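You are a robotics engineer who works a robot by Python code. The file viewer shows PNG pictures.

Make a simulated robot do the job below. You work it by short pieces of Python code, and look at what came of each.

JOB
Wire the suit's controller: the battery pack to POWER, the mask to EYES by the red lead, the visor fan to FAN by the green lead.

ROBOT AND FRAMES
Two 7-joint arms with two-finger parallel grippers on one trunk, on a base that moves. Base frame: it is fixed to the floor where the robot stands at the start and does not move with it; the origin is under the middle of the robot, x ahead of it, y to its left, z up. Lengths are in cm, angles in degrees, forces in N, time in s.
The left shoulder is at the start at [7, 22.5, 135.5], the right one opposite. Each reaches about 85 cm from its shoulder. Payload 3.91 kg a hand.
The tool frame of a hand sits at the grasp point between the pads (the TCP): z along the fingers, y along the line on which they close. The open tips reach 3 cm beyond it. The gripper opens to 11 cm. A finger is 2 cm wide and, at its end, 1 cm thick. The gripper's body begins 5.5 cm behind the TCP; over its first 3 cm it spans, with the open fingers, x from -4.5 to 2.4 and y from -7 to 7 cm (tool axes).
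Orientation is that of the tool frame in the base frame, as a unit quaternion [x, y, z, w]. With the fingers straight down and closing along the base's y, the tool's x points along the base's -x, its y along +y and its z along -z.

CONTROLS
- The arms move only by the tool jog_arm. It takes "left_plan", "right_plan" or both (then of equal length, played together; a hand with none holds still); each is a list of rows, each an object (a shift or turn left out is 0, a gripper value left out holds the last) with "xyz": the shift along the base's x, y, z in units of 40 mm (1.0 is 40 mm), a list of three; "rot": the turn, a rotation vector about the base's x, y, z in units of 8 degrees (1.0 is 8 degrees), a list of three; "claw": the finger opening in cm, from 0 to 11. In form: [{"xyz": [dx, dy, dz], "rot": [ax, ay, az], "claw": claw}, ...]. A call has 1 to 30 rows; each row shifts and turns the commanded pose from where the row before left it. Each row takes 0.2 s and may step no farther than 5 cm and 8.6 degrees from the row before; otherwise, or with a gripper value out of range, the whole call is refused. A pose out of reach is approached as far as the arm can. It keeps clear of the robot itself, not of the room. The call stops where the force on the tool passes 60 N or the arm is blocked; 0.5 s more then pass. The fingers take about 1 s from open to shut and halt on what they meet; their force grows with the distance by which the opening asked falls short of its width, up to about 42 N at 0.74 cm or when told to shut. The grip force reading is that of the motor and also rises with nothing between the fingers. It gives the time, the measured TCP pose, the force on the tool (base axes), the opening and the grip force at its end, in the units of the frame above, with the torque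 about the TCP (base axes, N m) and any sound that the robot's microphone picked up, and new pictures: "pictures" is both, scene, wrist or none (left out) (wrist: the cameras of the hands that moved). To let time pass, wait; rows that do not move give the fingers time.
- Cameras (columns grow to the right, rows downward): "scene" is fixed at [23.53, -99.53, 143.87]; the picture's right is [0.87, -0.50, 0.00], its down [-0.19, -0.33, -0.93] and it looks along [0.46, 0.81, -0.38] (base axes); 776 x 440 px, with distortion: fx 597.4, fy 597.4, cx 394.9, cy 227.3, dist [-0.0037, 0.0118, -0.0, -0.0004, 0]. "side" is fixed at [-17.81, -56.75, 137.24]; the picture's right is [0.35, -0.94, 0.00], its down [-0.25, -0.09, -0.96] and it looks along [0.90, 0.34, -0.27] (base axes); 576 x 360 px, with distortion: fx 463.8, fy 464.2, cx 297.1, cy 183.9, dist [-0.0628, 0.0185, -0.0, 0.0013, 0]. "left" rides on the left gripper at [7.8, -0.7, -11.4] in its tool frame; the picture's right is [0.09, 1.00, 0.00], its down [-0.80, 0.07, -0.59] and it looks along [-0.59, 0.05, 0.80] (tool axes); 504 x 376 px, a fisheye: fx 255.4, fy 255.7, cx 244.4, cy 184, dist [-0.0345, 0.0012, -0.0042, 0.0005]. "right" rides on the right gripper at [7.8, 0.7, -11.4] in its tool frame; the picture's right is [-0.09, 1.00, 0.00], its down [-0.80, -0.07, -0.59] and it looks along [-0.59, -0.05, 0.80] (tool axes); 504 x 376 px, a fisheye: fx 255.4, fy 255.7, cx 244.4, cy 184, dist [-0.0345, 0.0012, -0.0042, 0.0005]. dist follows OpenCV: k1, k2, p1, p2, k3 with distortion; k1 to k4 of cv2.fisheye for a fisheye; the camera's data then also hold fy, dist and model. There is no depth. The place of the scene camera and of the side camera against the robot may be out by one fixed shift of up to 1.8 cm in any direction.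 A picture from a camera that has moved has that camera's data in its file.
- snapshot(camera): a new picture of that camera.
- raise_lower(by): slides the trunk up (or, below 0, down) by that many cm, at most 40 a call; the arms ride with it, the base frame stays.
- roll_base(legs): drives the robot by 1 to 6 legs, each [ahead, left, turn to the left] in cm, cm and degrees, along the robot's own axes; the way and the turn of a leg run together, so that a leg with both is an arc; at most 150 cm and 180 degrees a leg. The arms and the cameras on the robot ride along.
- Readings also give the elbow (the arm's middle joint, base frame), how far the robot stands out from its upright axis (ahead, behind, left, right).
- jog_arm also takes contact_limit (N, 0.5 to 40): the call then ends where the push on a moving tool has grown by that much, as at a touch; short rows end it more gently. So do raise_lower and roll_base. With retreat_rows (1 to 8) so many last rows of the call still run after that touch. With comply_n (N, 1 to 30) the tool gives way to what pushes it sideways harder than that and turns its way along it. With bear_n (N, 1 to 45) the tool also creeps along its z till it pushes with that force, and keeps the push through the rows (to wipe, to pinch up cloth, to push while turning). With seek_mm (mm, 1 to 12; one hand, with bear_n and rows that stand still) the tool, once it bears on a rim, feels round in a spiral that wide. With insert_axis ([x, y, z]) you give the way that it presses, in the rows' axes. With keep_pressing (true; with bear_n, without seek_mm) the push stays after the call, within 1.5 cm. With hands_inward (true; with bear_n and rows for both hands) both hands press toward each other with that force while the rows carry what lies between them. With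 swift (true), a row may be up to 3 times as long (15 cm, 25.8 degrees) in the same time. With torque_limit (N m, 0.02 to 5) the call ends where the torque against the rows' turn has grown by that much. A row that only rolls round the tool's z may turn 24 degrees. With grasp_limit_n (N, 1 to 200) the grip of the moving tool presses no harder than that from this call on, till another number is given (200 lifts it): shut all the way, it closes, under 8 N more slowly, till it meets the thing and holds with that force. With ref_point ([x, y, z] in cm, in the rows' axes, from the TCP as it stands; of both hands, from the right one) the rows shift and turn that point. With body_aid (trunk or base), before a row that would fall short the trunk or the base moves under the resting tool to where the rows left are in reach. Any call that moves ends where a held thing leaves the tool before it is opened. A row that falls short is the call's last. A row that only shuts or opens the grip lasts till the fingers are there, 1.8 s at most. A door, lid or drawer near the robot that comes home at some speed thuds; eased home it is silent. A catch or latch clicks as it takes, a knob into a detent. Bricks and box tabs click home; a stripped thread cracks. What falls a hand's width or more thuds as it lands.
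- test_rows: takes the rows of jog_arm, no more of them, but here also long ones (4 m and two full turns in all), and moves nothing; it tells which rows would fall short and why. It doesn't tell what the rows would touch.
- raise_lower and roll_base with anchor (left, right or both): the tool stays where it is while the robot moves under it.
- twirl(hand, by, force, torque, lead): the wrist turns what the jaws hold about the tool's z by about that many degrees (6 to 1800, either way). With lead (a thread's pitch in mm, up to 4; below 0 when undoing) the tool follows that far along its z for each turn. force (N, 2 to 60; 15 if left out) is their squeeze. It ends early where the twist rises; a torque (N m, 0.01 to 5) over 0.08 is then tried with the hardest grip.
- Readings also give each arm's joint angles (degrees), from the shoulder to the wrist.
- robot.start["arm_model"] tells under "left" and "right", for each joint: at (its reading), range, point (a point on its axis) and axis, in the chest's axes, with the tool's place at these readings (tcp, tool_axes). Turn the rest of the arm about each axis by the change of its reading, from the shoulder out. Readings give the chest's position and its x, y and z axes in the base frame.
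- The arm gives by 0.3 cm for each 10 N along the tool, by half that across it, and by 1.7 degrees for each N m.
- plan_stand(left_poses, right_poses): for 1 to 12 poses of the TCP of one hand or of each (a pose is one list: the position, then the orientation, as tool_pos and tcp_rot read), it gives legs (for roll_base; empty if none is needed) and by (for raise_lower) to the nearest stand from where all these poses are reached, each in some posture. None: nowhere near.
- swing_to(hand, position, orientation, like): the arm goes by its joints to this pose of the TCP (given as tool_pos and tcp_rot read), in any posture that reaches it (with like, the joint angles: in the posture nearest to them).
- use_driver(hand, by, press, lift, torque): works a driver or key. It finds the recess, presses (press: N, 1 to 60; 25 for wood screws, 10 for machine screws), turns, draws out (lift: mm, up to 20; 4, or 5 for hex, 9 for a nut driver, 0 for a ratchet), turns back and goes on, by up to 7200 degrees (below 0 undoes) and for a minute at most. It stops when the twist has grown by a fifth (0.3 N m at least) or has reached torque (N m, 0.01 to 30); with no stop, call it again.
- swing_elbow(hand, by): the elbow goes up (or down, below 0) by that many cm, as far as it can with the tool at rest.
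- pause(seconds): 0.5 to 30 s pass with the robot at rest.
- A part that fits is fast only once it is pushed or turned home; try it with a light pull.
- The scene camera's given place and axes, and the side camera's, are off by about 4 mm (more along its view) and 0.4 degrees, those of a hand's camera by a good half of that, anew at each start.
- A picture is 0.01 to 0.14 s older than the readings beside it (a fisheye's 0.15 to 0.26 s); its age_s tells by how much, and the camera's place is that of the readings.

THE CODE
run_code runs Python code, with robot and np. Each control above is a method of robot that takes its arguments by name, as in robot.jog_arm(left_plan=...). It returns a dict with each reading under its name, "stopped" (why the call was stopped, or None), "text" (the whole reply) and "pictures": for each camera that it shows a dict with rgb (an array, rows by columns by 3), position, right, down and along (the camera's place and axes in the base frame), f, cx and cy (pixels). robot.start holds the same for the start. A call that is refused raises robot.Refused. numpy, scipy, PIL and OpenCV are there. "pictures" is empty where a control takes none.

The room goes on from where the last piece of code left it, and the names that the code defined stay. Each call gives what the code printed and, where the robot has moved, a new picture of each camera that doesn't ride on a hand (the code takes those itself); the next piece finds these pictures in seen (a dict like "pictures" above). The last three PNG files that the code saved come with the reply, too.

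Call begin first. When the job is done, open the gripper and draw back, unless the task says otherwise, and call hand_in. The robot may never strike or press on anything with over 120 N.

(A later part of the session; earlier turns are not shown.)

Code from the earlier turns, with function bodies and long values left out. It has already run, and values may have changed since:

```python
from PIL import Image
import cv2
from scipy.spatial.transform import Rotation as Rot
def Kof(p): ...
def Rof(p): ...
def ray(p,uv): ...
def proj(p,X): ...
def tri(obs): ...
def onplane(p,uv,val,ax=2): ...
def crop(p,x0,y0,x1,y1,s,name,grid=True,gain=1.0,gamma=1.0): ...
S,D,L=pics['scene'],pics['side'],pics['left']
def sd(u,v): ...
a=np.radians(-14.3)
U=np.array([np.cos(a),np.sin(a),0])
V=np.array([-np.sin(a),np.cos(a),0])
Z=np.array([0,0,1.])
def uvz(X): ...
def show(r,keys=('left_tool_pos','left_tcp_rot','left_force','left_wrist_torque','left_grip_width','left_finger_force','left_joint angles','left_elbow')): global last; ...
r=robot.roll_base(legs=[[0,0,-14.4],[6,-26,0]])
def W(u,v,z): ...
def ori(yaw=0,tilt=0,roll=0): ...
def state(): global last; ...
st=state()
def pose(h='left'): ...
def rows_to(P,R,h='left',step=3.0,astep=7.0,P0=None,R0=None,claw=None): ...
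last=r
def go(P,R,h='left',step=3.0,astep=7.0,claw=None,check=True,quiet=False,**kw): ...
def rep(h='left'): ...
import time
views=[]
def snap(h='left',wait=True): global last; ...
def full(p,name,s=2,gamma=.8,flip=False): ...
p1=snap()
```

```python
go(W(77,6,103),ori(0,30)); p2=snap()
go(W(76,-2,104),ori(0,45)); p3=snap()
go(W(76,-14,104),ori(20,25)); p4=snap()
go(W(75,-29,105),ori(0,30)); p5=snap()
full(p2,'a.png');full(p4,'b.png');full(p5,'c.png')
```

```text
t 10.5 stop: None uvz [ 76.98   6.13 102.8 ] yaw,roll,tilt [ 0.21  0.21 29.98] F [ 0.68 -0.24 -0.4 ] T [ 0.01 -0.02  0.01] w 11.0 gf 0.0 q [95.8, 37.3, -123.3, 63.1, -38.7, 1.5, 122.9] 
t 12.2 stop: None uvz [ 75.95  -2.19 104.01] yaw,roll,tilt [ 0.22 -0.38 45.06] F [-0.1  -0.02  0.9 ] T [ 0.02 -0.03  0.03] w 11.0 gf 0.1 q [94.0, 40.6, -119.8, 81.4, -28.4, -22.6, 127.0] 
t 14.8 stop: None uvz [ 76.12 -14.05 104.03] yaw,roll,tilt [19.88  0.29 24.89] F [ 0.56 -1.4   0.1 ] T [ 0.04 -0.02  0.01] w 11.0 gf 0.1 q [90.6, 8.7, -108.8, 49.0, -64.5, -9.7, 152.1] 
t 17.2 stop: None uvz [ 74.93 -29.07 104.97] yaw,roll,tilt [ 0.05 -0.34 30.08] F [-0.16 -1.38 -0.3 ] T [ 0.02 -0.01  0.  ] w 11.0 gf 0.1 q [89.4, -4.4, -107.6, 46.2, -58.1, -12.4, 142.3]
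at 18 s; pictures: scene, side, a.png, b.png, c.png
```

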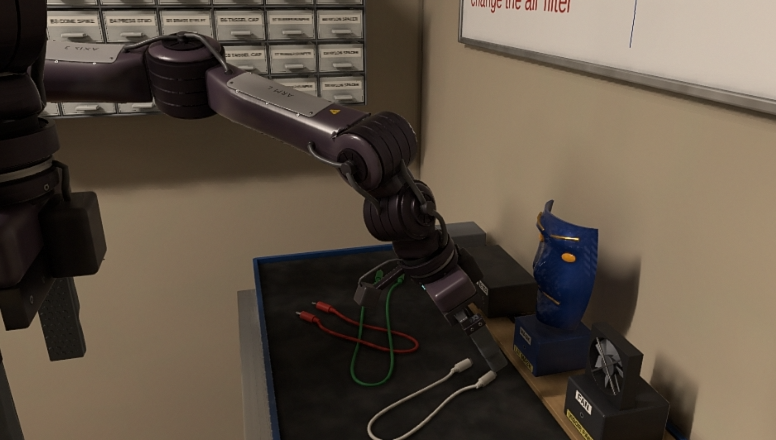

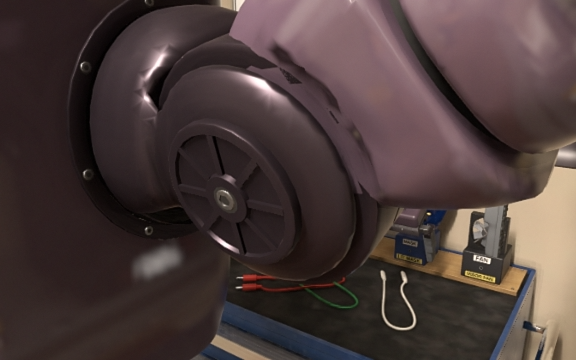

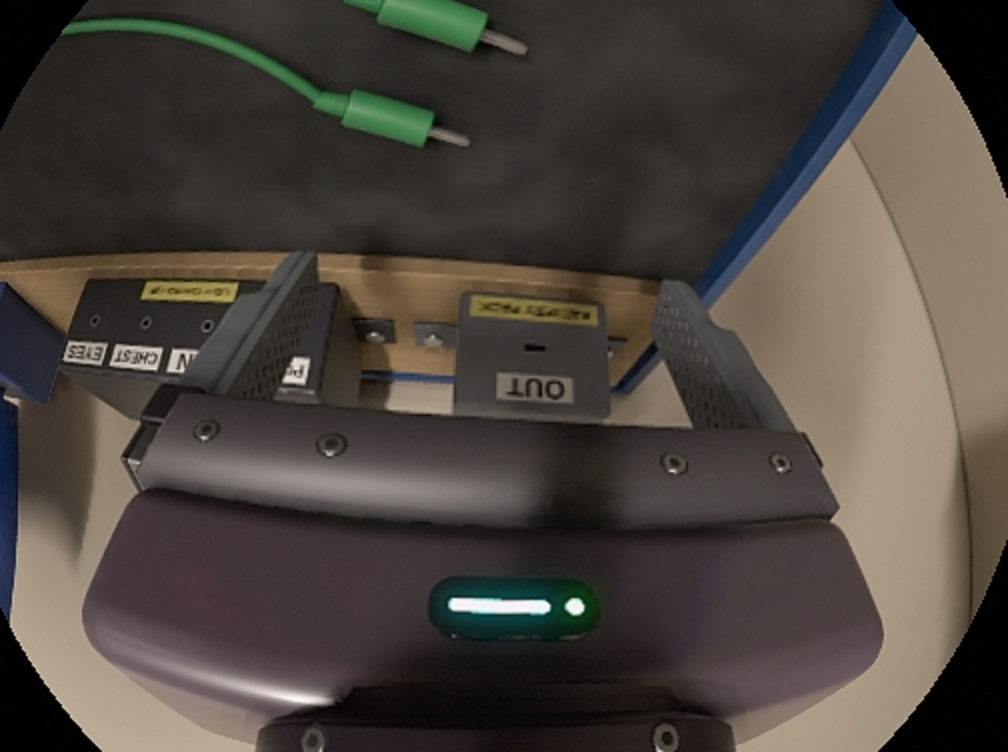

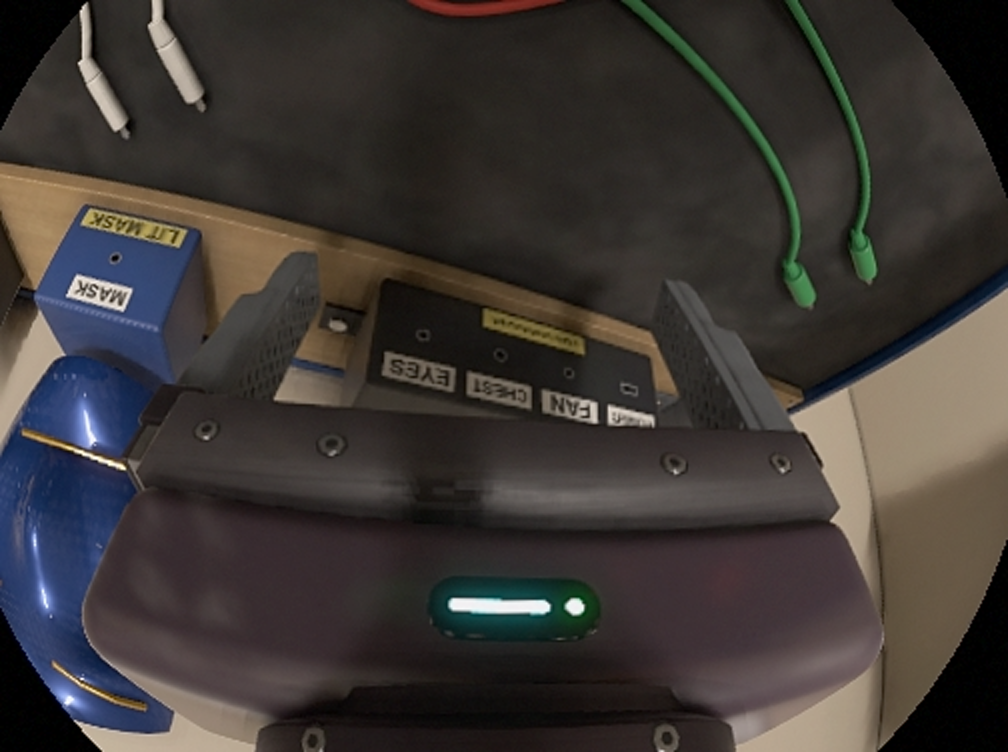

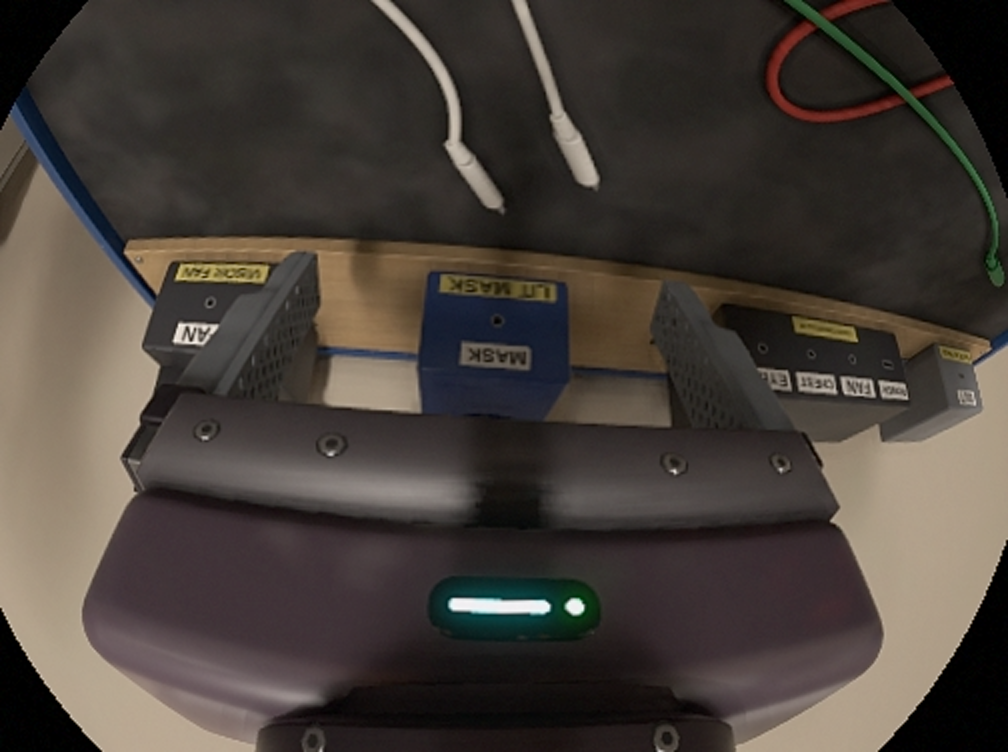

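```python
def darkc(p,uv,r=2.5):
    g=p['rgb'].astype(float).mean(2)
    c=np.array(uv,float)
    x0,y0=int(round(c[0])),int(round(c[1]))
    sub=g[y0-2:y0+3,x0-2:x0+3];j,i=np.unravel_index(np.argmin(sub),sub.shape)
    c=np.array([x0-2+i,y0-2+j],float)
    for it in range(4):
        ys,xs=np.mgrid[int(c[1])-8:int(c[1])+9,int(c[0])-8:int(c[0])+9]
        m=((xs-c[0])/r)**2+((ys-c[1])/2.5)**2<=1
        v=g[ys,xs];th=np.percentile(v[m],70)
        w=np.clip(th-v,0,None)*m
        c=np.array([(w*xs).sum(),(w*ys).sum()])/w.sum()
    return c
obs={'EYES':[(p1,(178.3,147.8)),(p2,(47,160)),(p4,(211,167)),(p5,(381,173.5))],
'CHEST':[(p1,(219,150.3)),(p2,(72.5,161)),(p4,(250,177)),(p5,(405.5,176.5))],
'CFAN':[(p1,(259.3,153.4)),(p2,(103.5,162.5)),(p4,(284,186)),(p5,(426,179))],
'POWER':[(p1,(300,157)),(p4,(314,194)),(p5,(443.5,182))],
'OUT':[(p1,(393.5,168.5)),(p2,(267.5,173.5)),(p5,(481,188))],
'MASK':[(p1,(57,144.5)),(p4,(57,128.5)),(p5,(248.3,160))]}
ports={}
for k,o in obs.items():
    X,e=tri(o);ports[k]=X;print(k,uvz(X),e,[tuple(np.round(proj(p,X)[0]-uv,1)) for p,uv in o])
print('FAN',uvz(onplane(p5,(104.7,150.8),ports['MASK'][2])))
crop(p5,200,40,320,120,9,'a.png')
crop(p4,20,0,120,80,9,'b.png')
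crop(p1,0,30,90,110,9,'c.png')
```

```text
EYES [ 83.35 -13.81  99.4 ] [0.11 0.04 0.11 0.04] [(np.float64(-0.4), np.float64(1.2)), (np.float64(0.3), np.float64(-0.2)), (np.float64(0.0), np.float64(-1.3)), (np.float64(0.3), np.float64(0.2))]
CHEST [ 83.36 -10.07  99.4 ] [0.1  0.05 0.11 0.06] [(np.float64(-0.5), np.float64(1.0)), (np.float64(0.4), np.float64(-0.1)), (np.float64(-0.2), np.float64(-1.3)), (np.float64(0.5), np.float64(0.2))]
CFAN [83.42 -6.37 99.37] [0.09 0.02 0.13 0.06] [(np.float64(0.1), np.float64(1.0)), (np.float64(0.2), np.float64(-0.1)), (np.float64(-0.2), np.float64(-1.4)), (np.float64(0.3), np.float64(0.4))]
POWER [83.56 -2.5  99.31] [0.11 0.12 0.03] [(np.float64(0.2), np.float64(1.2)), (np.float64(-0.3), np.float64(-1.1)), (np.float64(0.2), np.float64(-0.0))]
OUT [83.5   8.33 99.38] [0.04 0.   0.04] [(np.float64(0.0), np.float64(0.4)), (np.float64(-0.1), np.float64(0.0)), (np.float64(0.0), np.float64(-0.2))]
MASK [ 83.31 -28.27  99.38] [0.08 0.08 0.01] [(np.float64(-0.1), np.float64(0.7)), (np.float64(0.5), np.float64(-0.8)), (np.float64(-0.2), np.float64(-0.0))]
FAN [ 83.19 -42.89  99.38]
at 18 s; pictures: a.png, b.png, c.png
```

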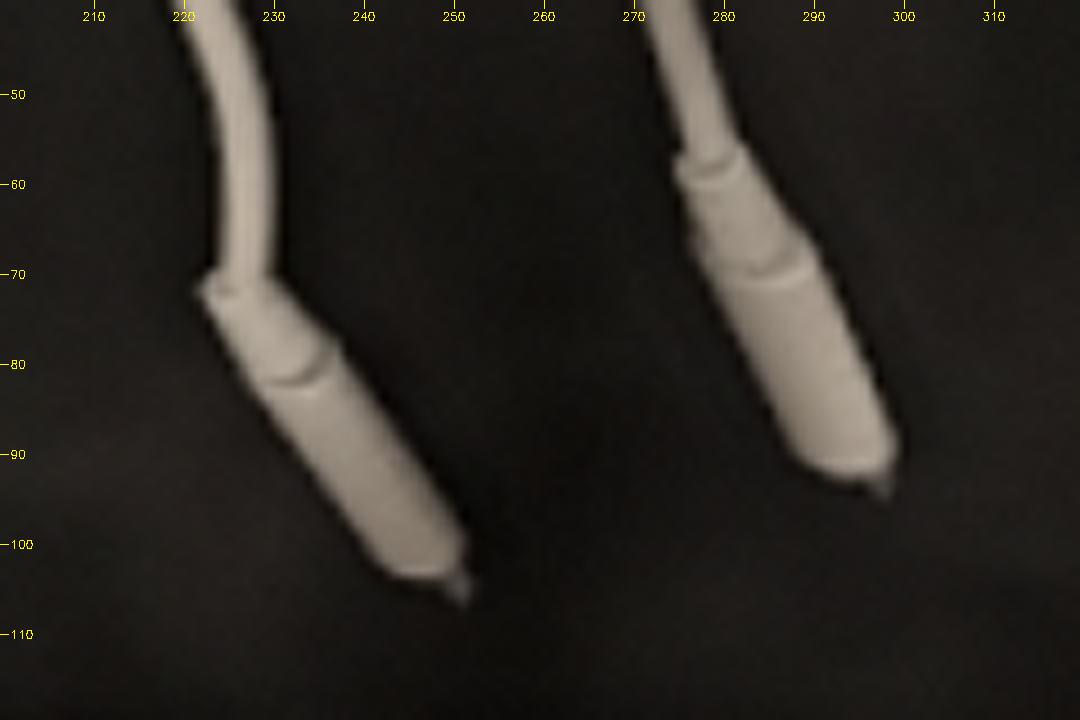

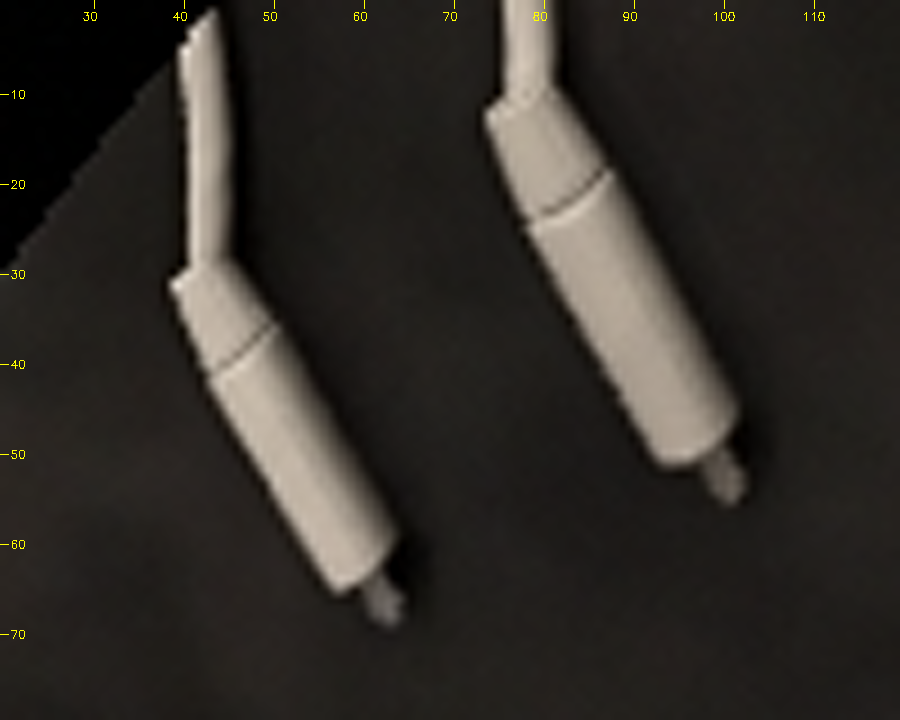

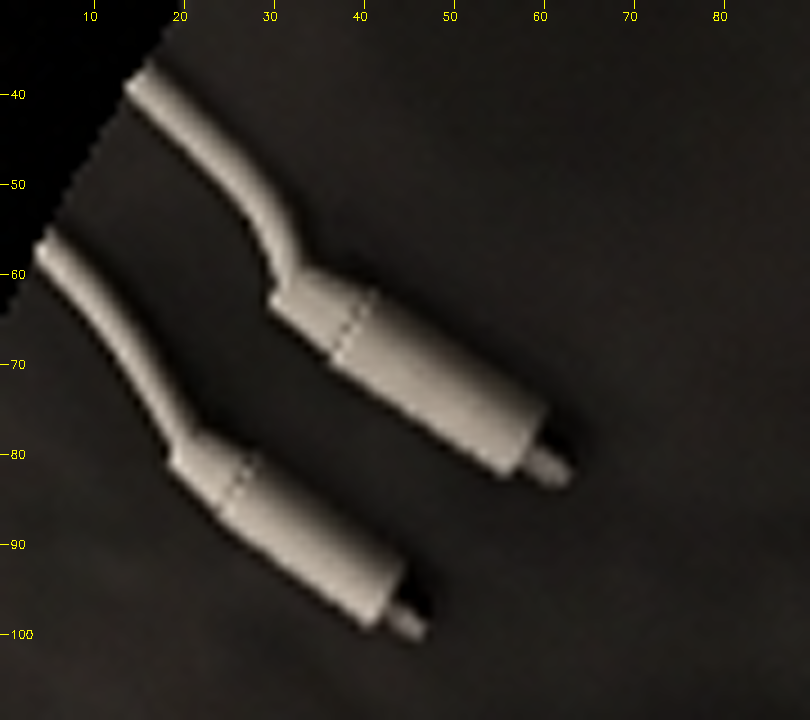

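```python
for n,o in {'w1tip':[(p5,(298,94)),(p4,(101.5,55.5)),(p1,(62.5,83))],'w1tail':[(p5,(278.3,57.5)),(p4,(77.5,10.5)),(p1,(31.5,61.5))],
 'w2tip':[(p5,(251.5,106)),(p4,(63.5,69)),(p1,(46.5,100))],'w2tail':[(p5,(226,71)),(p4,(42,29.5)),(p1,(20,79))]}.items():
    X,e=tri(o);print(n,uvz(X),e)
go(W(72,-29,104),ori(0,15)); 
go(W(77,-27,103),ori(20,15)); p6=snap()
go(W(74,-33,104),ori(20,25)); p7=snap()
go(W(76,-24,103),ori(20,40)); p8=snap()
def cropat(p,X,rad,s,name=None,**kw):
    c=proj(p,X)[0];H,Wd=p['rgb'].shape[:2]
    x0=int(np.clip(c[0]-rad,0,Wd-2*rad));y0=int(np.clip(c[1]-rad,0,H-2*rad))
    crop(p,x0,y0,x0+2*rad,y0+2*rad,s,name,**kw)
for p,n in [(p6,'a.png'),(p7,'b.png'),(p8,'c.png')]: cropat(p,W(75.5,-28,96.5),55,9,n,gamma=.8)
```

```text
w1tip [ 76.9  -24.95  96.51] [0.05 0.1  0.05]
w1tail [ 73.34 -27.2   96.58] [0. 0. 0.]
w2tip [ 78.88 -28.51  96.6 ] [0.02 0.08 0.06]
w2tail [ 75.32 -30.77  96.34] [0.01 0.06 0.06]
t 18.9 stop: None uvz [ 71.99 -28.96 103.84] yaw,roll,tilt [-0.28  0.22 15.27] F [ 0.56 -0.58 -0.5 ] T [-0.05  0.03  0.  ] w 11.0 gf 0.1 q [89.4, -12.1, -109.2, 31.1, -68.4, 4.7, 136.7] 
t 23.3 stop: None uvz [ 77.06 -27.01 103.03] yaw,roll,tilt [19.96 -0.04 14.72] F [-0.44  0.51 -0.4 ] T [0.01 0.01 0.01] w 11.0 gf 0.1 q [67.0, -16.5, -22.5, 19.9, -16.7, -75.7, 61.9] 
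t 24.9 stop: None uvz [ 73.76 -32.96 104.08] yaw,roll,tilt [19.92 -0.06 24.73] F [-0.02  0.1  -0.3 ] T [0.01 0.   0.01] w 11.0 gf 0.0 q [57.1, -16.4, -37.8, 39.5, -14.4, -80.4, 72.3] 
t 27.2 stop: None uvz [ 76.27 -23.91 102.87] yaw,roll,tilt [20.03 -0.01 39.92] F [-0.46  0.19  0.1 ] T [ 0.01  0.01 -0.05] w 11.0 gf 0.1 q [51.0, 1.4, -51.7, 58.5, -9.8, -74.9, 75.0]
at 28 s; pictures: scene, side, a.png, b.png, c.png
```

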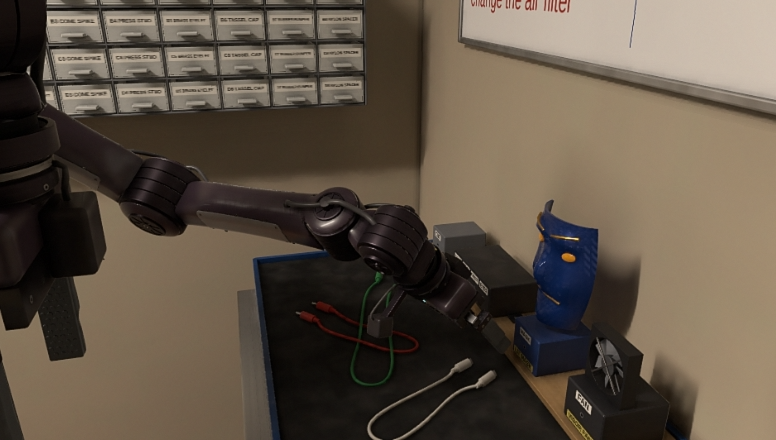

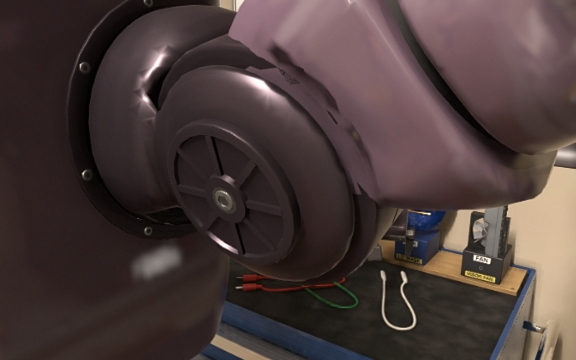

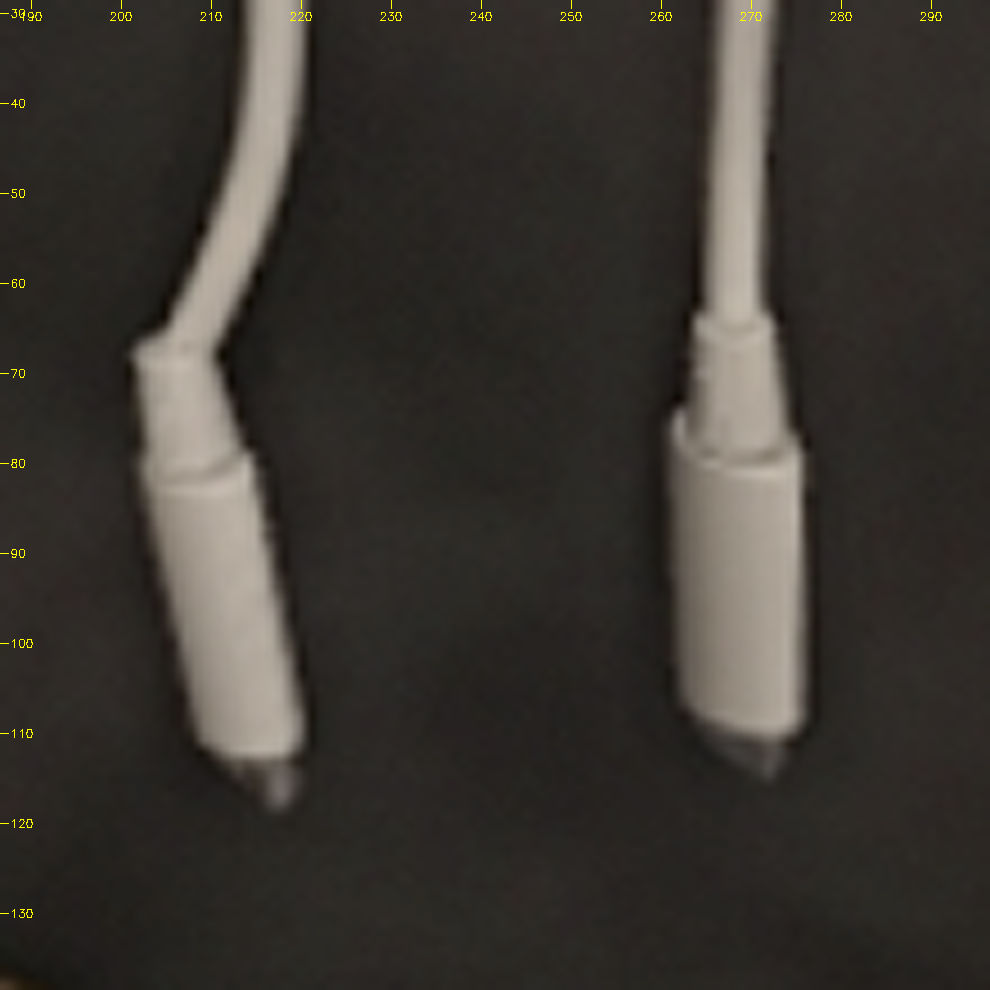

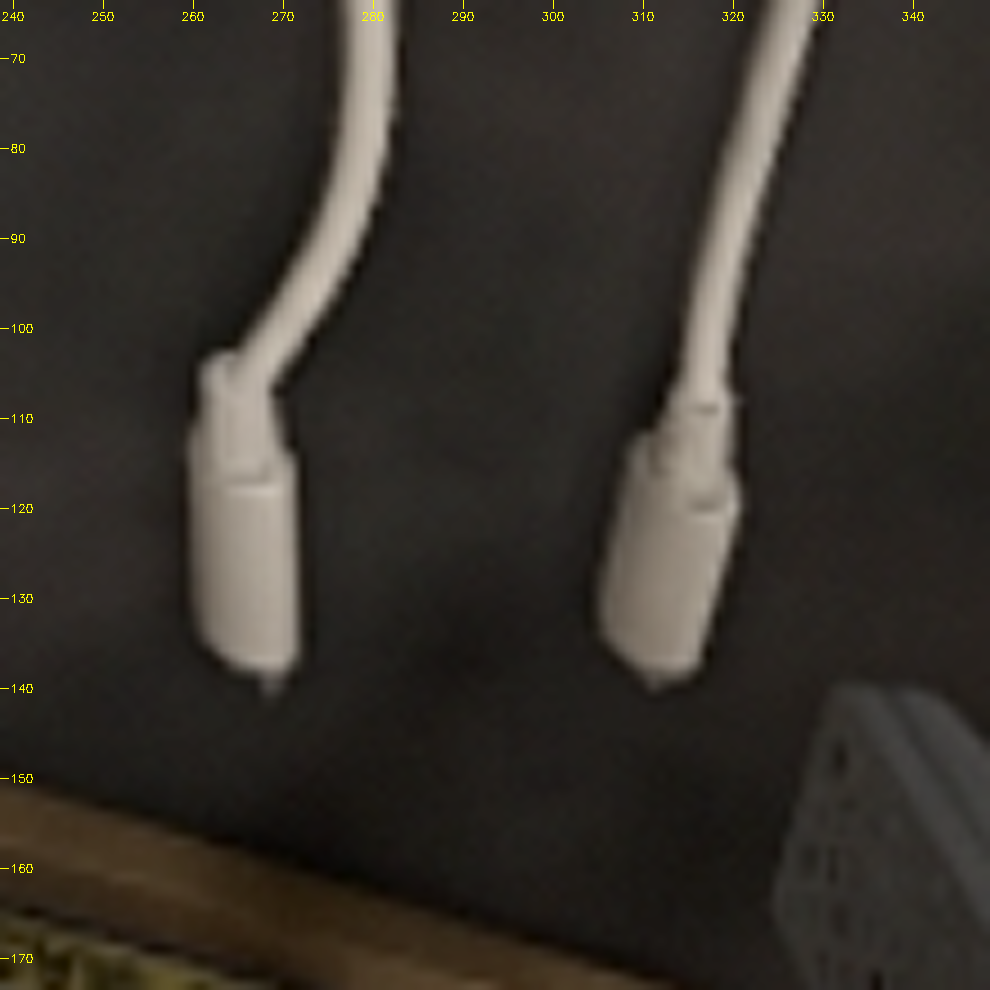

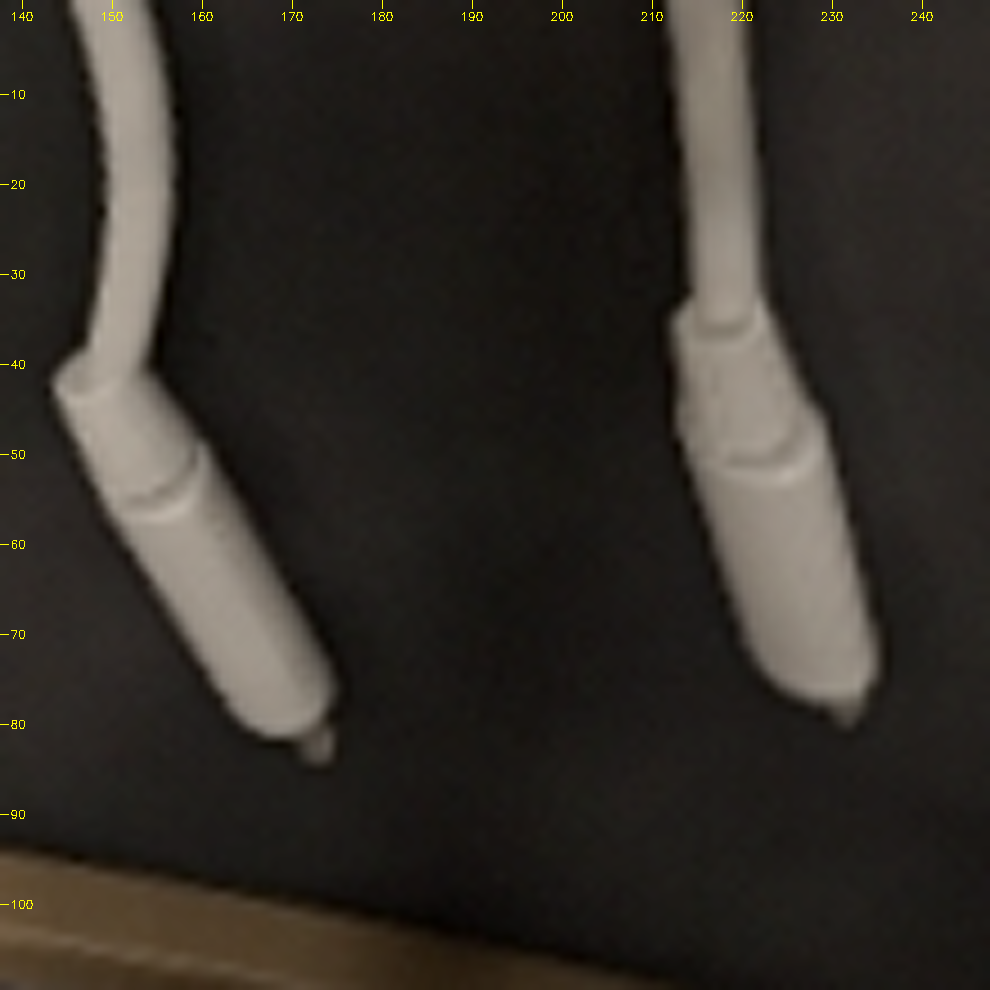

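```python
go(W(66,-24,116),ori(10,30))
r=robot.roll_base(legs=[[6,-4,0]]);last=r;print(r['stopped'],r['robot x, y, heading'],uvz(np.r_[r['robot x, y, heading'][:2],0]),r['stands out']);rep()
for n,o in {'g2tip':[(p1,(402.5,91.5)),(p2,(234.5,71.5))],'g1tip':[(p1,(434.5,68)),(p2,(263,25.5))]}.items():
    X,e=tri(o);print(n,uvz(X),e)
from scipy.optimize import least_squares
from scipy.ndimage import map_coordinates
def frame(yaw,pitch,roll):
    return Rot.from_euler('z',np.degrees(a)+yaw,degrees=True)*Rot.from_euler('y',-pitch,degrees=True)*Rot.from_euler('x',roll,degrees=True)
def width_prof(p,C,ax,half=1.1):
    o=np.array(p['position']);d=C-o;d-=ax*(d@ax);d/=np.linalg.norm(d)
    n=np.cross(ax,d);s=np.linspace(-half,half,111)
    g=p['rgb'].astype(float).mean(2);acc=0
    for t in np.linspace(-.5,.5,7):
        uv=proj(p,C+ax*t+s[:,None]*n);acc=acc+map_coordinates(g,[uv[:,1],uv[:,0]],order=1)/7
    side=np.cross(Z,ax);side/=np.linalg.norm(side)
    th=np.degrees(np.arctan2(-d@side,-d@Z))
    return th,s,acc
def edges(s,g):
    dg=np.gradient(cv2.GaussianBlur(g[None],(0,0),2)[0])
    bg=np.percentile(g,15);i=np.where(g>bg+0.3*(g.max()-bg))[0]
    return s[i[0]],s[i[-1]]
for nm,tip,tail in [('w1',W(76.9,-24.95,96.51),W(73.34,-27.2,96.58)),('w2',W(78.88,-28.51,96.6),W(75.32,-30.77,96.34))]:
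    ax=(tip-tail)/np.linalg.norm(tip-tail);C=tail+ax*2.35
    out=[]
    for p in [L,p1,p4,p5,p6,p7,p8]:
        th,s,g=width_prof(p,C,ax,1.4);e=edges(s,g);out.append((round(th),round(e[1]-e[0],2),round((e[1]+e[0])/2,2)))
    print(nm,[tuple(map(float,x)) for x in sorted(out)])
```

```text
t 29.4 stop: None uvz [ 65.88 -24.06 116.18] yaw,roll,tilt [10.13 -0.05 30.52] F [ 0.12  0.75 -0.8 ] T [ 0.    0.02 -0.03] w 11.0 gf 0.0 q [37.8, -6.2, -24.6, 91.9, -28.0, -105.3, 61.5] 
None [4.28, -32.06, -14.4] [ 12.07 -30.01   0.  ] [63.6, 26.5, 28.2, 56.1]
t 31.0 stop: None uvz [ 72.26 -28.11 116.03] yaw,roll,tilt [10.3   0.13 30.26] F [-0.55 -0.66 -0.2 ] T [ 0.   -0.04 -0.01] w 11.0 gf 0.0 q [37.7, -6.2, -24.6, 92.1, -27.9, -105.5, 61.5] 
g2tip [75.39  5.02 96.37] [0.05 0.05]
g1tip [71.7   6.35 96.41] [0.04 0.04]
w1 [(-13.0, 1.09, -0.19), (-1.0, 0.94, -0.04), (15.0, 0.84, -0.06), (18.0, 0.84, -0.17), (39.0, 0.74, -0.06), (49.0, 0.81, -0.13), (55.0, 0.64, -0.01)]
w2 [(3.0, 0.92, -0.18), (14.0, 0.84, -0.04), (27.0, 0.79, -0.06), (34.0, 0.74, -0.11), (47.0, 0.69, -0.09), (51.0, 0.79, -0.11), (60.0, 0.64, -0.01)]
at 31 s; pictures: scene, side
```

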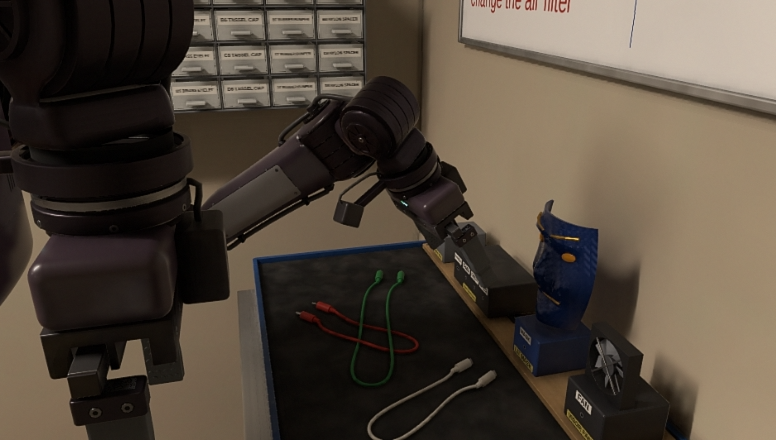

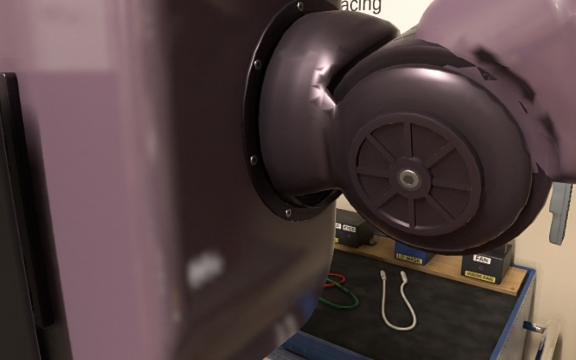

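```python
P=W(66,-24,118);R=ori(10,30)
try:
    r=robot.swing_to(hand='left',position=P.tolist(),orientation=R.as_quat().tolist(),like=[110,20,-118,90,-55,-6,145]);last=r;rep();print(r['left_elbow'])
except robot.Refused as e: print(e)
Pr,Rr_=pose('right');print(uvz(Pr))
go(Pr+W(-12,2,0),Rr_,h='right')
print(last['stands out'],last['right_elbow'])
```

```text
t 32.4 stop: None uvz [ 65.89 -24.04 117.98] yaw,roll,tilt [10.19  0.15 30.04] F [ 0.41 -0.41 -0.2 ] T [-0.01 -0.   -0.01] w 11.0 gf 0.1 q [32.5, 4.1, -32.4, 110.2, 1.3, -113.1, 39.9] 
[33.95, -15.33, 111.21]
[ 42.15 -62.92 125.51]
NOT MOVED: right hand would fall short: row 2, 3, 4, 5 (row 2: joint 4, 5 at its end (1 is at the shoulder); short by 1.1 cm and 0.0 degrees; no clear posture reaches the last pose from here; it does with the base -7.1 cm ahead and 7.1 to the left; it does with the tool turned by [26.0, 15.0, 0.0] degrees about the base axes; with body_aid the robot looks for a place from which the rows are in reach)
[57.4, 26.5, 30.3, 55.9] [-3.35, -79.1, 151.69]
at 32 s; pictures: scene, side
```

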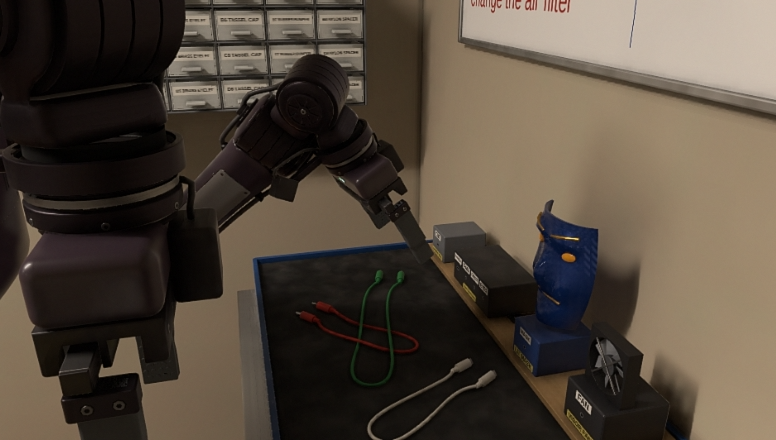

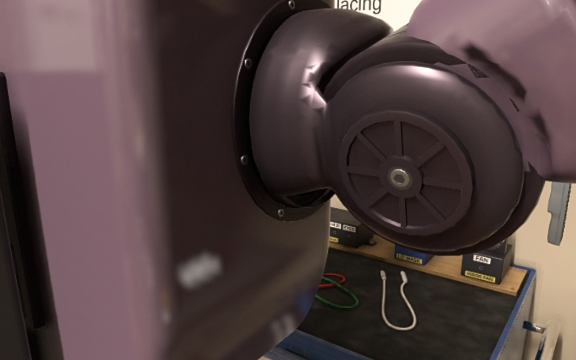

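```python
AM=robot.start['arm_model']
def fk(q,h='left',chest=None):
    m=AM[h];Rm=np.eye(3);t=np.zeros(3);pts=[]
    for i in range(7):
        ax=np.array(m['axis'][i]);ax=ax/np.linalg.norm(ax);pt=np.array(m['point'][i])
        pts.append(Rm@pt+t)
        Ri=Rot.from_rotvec(ax*np.radians(q[i]-m['at'][i])).as_matrix()
        t=Rm@(pt-Ri@pt)+t;Rm=Rm@Ri
    P=Rm@np.array(m['tcp'])+t;R=Rm@np.array(m['tool_axes']).T
    cp,ca=chest if chest is not None else (np.array(last['chest position']),np.array(last['chest axes']))
    return cp+ca@P,Rot.from_matrix(ca@R),np.array([cp+ca@x for x in pts])
print(last['chest axes'])
Pq,Rq,pts=fk(last['left_joint angles']);print(Pq,pose()[0],(Rq*pose()[1].inv()).magnitude()*57.3,pts[3],last['left_elbow'])
def ik(P,R,q0,h='left',chest=None,w=0.002):
    rg=np.array(AM[h]['range'])
    q0=np.clip(q0,rg[:,0]+.5,rg[:,1]-.5)
    def f(q):
        p,r_,_=fk(q,h,chest);return np.r_[p-P,(r_*R.inv()).as_rotvec(degrees=True)*.3,w*(q-q0)]
    s=least_squares(f,q0,bounds=(rg[:,0],rg[:,1]),max_nfev=60)
    return s.x,np.linalg.norm(s.fun[:6]),fk(s.x,h,chest)[2]
for q0 in [[110,20,-118,90,-55,-6,145],[70,40,-80,100,-10,-50,100],[50,30,-60,100,0,-80,70]]:
    q,e,pts=ik(P,R,np.array(q0,float));print(q,e,uvz(pts[3]))
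```

```text
[[0.9684, -0.2495, -0.0031], [0.2495, 0.9684, 0.0016], [0.0026, -0.0023, 1.0]]
[ 54.54 -12.78 118.56] [ 57.91 -39.57 117.98] 28.912680841873847 [ 22.12  -3.31 111.29] [33.95, -15.33, 111.21]
[ 112.7   -18.22 -104.9    71.03  -66.81   -0.78  163.22] 0.0010950981312024784 [ 35.27  -4.47 146.07]
[ 92.46 -16.79 -80.84  64.51 -84.   -27.57 149.02] 0.0029113581378244035 [ 36.93  -2.84 137.32]
[ 40.83 -23.   -48.1   81.37   1.54 -99.76  33.55] 0.005760611895850502 [ 30.04  -9.61 116.16]
at 32 s; pictures: none, as the robot has not moved
```

```python
def fk(q,h='left',chest=None):
    m=AM[h];Rm=np.eye(3);t=np.zeros(3);pts=[]
    for i in range(7):
        ax=np.array(m['axis'][i]);ax=ax/np.linalg.norm(ax);pt=np.array(m['point'][i])
        pts.append(Rm@pt+t)
        Ri=Rot.from_rotvec(ax*np.radians(q[i]-m['at'][i])).as_matrix()
        t=Rm@(pt-Ri@pt)+t;Rm=Rm@Ri
    P=Rm@np.array(m['tcp'])+t;R=Rm@np.array(m['tool_axes']).T
    cp,ca=chest if chest is not None else (np.array(last['chest position']),np.array(last['chest axes']).T)
    return cp+ca@P,Rot.from_matrix(ca@R),np.array([cp+ca@x for x in pts])
Pq,Rq,pts=fk(last['left_joint angles']);print(Pq,pose()[0],(Rq*pose()[1].inv()).magnitude()*57.3,pts[3],last['left_elbow'])
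for q0 in [[110,20,-118,90,-55,-6,145],[70,40,-80,100,-10,-50,100],[50,30,-60,100,0,-80,70]]:
    q,e,pts=ik(P,R,np.array(q0,float));print(q,e,uvz(pts[3]))
r=robot.swing_elbow(hand='left',by=25);last=r;rep();print(r['left_elbow'],r['text'][:300])
```

```text
[ 57.68 -39.28 118.28] [ 57.91 -39.57 117.98] 0.1875988733548366 [ 33.84 -15.28 111.24] [33.95, -15.33, 111.21]
[103.72  23.47 -94.95  99.19 -84.   -15.7  172.  ] 1.2899564451249754 [ 46.58   2.57 142.19]
[  31.91    2.54  -30.69  109.13   -2.57 -112.41   41.75] 0.00245343498522239 [ 36.35  -7.21 111.07]
[  33.22    4.61  -33.51  109.12    4.26 -112.43   38.03] 0.0013548652815897455 [ 36.85  -6.21 111.46]
t 33.2 stop: None uvz [ 65.89 -24.   118.  ] yaw,roll,tilt [10.19  0.16 30.15] F [0.26 0.58 0.2 ] T [-0.    0.01  0.01] w 11.0 gf 0.0 q [37.6, 9.9, -41.3, 109.7, 21.5, -114.0, 29.2] 
[36.17, -12.97, 112.66] time: 33.2
left_tool_pos: [57.92, -39.53, 118.0]
left_tcp_rot: [0.035, 0.965, -0.008, 0.26]
left_force: [0.4, 0.5, 0.2]
left_wrist_torque: [0.0, 0.01, 0.01]
left_grip_width: 11.0
left_finger_force: 0.0
left_joint angles: [37.6, 9.9, -41.3, 109.7, 21.5, -114.0, 29.2]
left_elbow: [36.17, -12.97, 112.6
at 33 s; pictures: scene, side
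```

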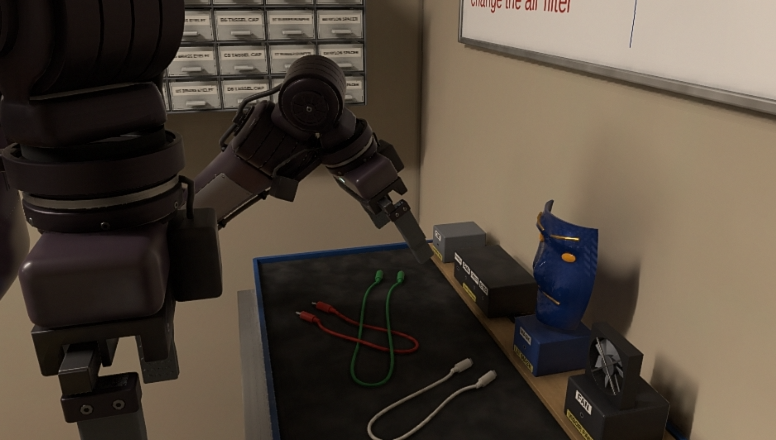

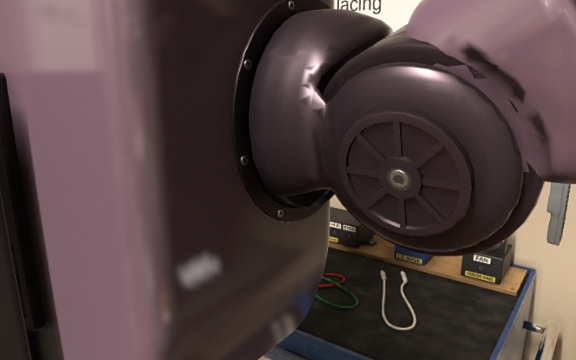

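```python
def fkfast(q,h='left'):
    m=AMF[h];Rm=np.eye(3);t=np.zeros(3);pts=[];axs=[]
    for i in range(7):
        K=m['K'][i];pt=m['pt'][i];th=np.radians(q[i]-m['at'][i])
        pts.append(Rm@pt+t);axs.append(Rm@m['ax'][i])
        Ri=np.eye(3)+np.sin(th)*K+(1-np.cos(th))*K@K
        t=Rm@(pt-Ri@pt)+t;Rm=Rm@Ri
    return Rm@m['tcp']+t,Rm@m['ta'],np.array(pts),np.array(axs)
AMF={}
for h in ['left','right']:
    m=AM[h];ax=np.array(m['axis']);ax/=np.linalg.norm(ax,axis=1)[:,None]
    AMF[h]=dict(ax=ax,pt=np.array(m['point']),at=np.array(m['at']),tcp=np.array(m['tcp']),ta=Rot.from_matrix(np.array(m['tool_axes']).T).as_matrix(),rg=np.array(m['range']),K=[np.array([[0,-x[2],x[1]],[x[2],0,-x[0]],[-x[1],x[0],0]]) for x in ax])
def ikf(P,R,q0,h='left',chest=None,its=40):
    cp,ca=chest if chest is not None else (np.array(last['chest position']),np.array(last['chest axes']).T)
    Pl=ca.T@(P-cp);Rl=ca.T@R.as_matrix();q=np.array(q0,float);rg=AMF[h]['rg']
    for it in range(its):
        p,r_,pts,axs=fkfast(q,h)
        e=np.r_[Pl-p,cv2.Rodrigues(Rl@r_.T)[0][:,0]*20]
        if np.linalg.norm(e)<.02: break
        J=np.vstack([np.cross(axs,p-pts).T,axs.T*20])
        dq=J.T@np.linalg.solve(J@J.T+np.eye(6)*4,e)
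        dq*=min(1,.5/np.abs(dq).max())
        q=np.clip(q+np.degrees(dq),rg[:,0],rg[:,1])
    return q,np.linalg.norm(e),pts@ca.T+cp
rng=np.random.default_rng(0)
def scan(P,R,h='left',chest=None,n=60,top=3):
    rg=AMF[h]['rg'];sol=[]
    for i in range(n):
        q,e,pts=ikf(P,R,rng.uniform(rg[:,0],rg[:,1]),h,chest)
        if e<.05: sol.append((np.min(np.minimum(q-rg[:,0],rg[:,1]-q)),q,pts))
    sol.sort(key=lambda s:-s[0])
    return sol
def pscan(name,P,R,h='left',chest=None):
    s=scan(P,R,h,chest);print(name,h,len(s),*[ (round(float(x[0])),np.round(x[1]).astype(int).tolist(),np.round(uvz(x[2][3])).astype(int).tolist()) for x in s[:2]])
t0=time.time()
for h in ['left','right']:
  for nm,u,v,z,yaw,tilt,roll in [('white',74,-27,99,32,25,0),('whiteR',74,-24,99,32,25,35),('OUT',80,8.3,102,0,25,0),('EYES',80,-14,102,0,25,0),('FAN',80,-43,102,0,25,0),('green',74,2,99,72,25,0),('red',58,-7,99,135,25,0)]:
    pscan(nm,W(u,v,z),ori(yaw,tilt,roll),h)
print(time.time()-t0)
```

```text
white left 21 (22, [39, -1, -40, 67, -12, -89, 80], [39, -9, 113]) (22, [43, -1, -37, 63, -41, -88, 105], [41, -9, 115])
whiteR left 18 (9, [57, -14, -52, 29, -5, -102, 65], [44, -16, 121]) (9, [57, -14, -51, 29, -7, -102, 66], [44, -16, 121])
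OUT left 26 (37, [39, 14, 16, 61, -39, -75, 19], [39, 0, 114]) (36, [38, 13, 17, 62, -36, -76, 16], [39, 0, 114])
EYES left 23 (32, [92, 22, -115, 65, -51, -6, 136], [47, 2, 136]) (30, [40, 7, -13, 67, -45, -76, 55], [40, -4, 114])
FAN left 0
green left 19 (21, [41, 17, -12, 61, -61, -94, 132], [39, 1, 115]) (21, [39, 14, -30, 62, 57, -94, 33], [39, -1, 114])
red left 10 (5, [105, 15, -142, 83, -69, 28, -76], [48, -1, 141]) (2, [106, 13, -145, 84, -66, 30, -74], [48, -2, 142])
white right 21 (32, [80, 9, -100, 63, -52, -12, 109], [48, -55, 130]) (31, [84, 8, -107, 64, -49, -8, 114], [49, -55, 132])
whiteR right 18 (31, [69, 8, -80, 44, -53, 14, 97], [47, -55, 125]) (23, [64, 6, -65, 40, -61, 4, 86], [46, -54, 123])
OUT right 0
EYES right 0
FAN right 21 (29, [46, 10, -24, 62, -55, -69, 73], [42, -57, 116]) (29, [46, 10, -24, 61, -55, -69, 73], [42, -57, 116])
green right 0
red right 0
13.943432092666626
at 33 s; pictures: none, as the robot has not moved
```

```python
go(W(72,-28,108),ori(30,25))
go(W(74,-28,102),ori(60,30)); p9=snap()
go(W(74,-25,102),ori(90,30)); p10=snap()
print(last['left_elbow'])
for p,n in [(p9,'a.png'),(p10,'b.png')]: cropat(p,W(76,-28,96.5),55,9,n,gamma=.7)
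```

```text
t 34.7 stop: None uvz [ 72.1  -28.1  108.01] yaw,roll,tilt [29.69 -0.09 24.81] F [ 0.51  0.85 -0.1 ] T [ 0.02 -0.    0.01] w 11.0 gf 0.2 q [42.0, 0.4, -47.0, 80.4, 26.7, -103.8, 45.2] 
t 36.2 stop: None uvz [ 73.9  -27.86 102.13] yaw,roll,tilt [60.04 -0.01 30.45] F [-0.26 -0.58  0.3 ] T [-0.02  0.    0.  ] w 11.0 gf 0.0 q [49.7, -7.7, -56.9, 53.6, 36.1, -101.9, 69.2] 
t 38.4 stop: None uvz [ 74.09 -25.14 101.83] yaw,roll,tilt [90.43 -0.04 29.56] F [-0.29 -0.49  0.1 ] T [-0.02  0.03  0.  ] w 11.0 gf 0.1 q [57.6, -15.9, -50.1, 30.7, 40.5, -105.9, 85.9] 
[38.09, -27.45, 121.28]
at 39 s; pictures: scene, side, a.png, b.png
```

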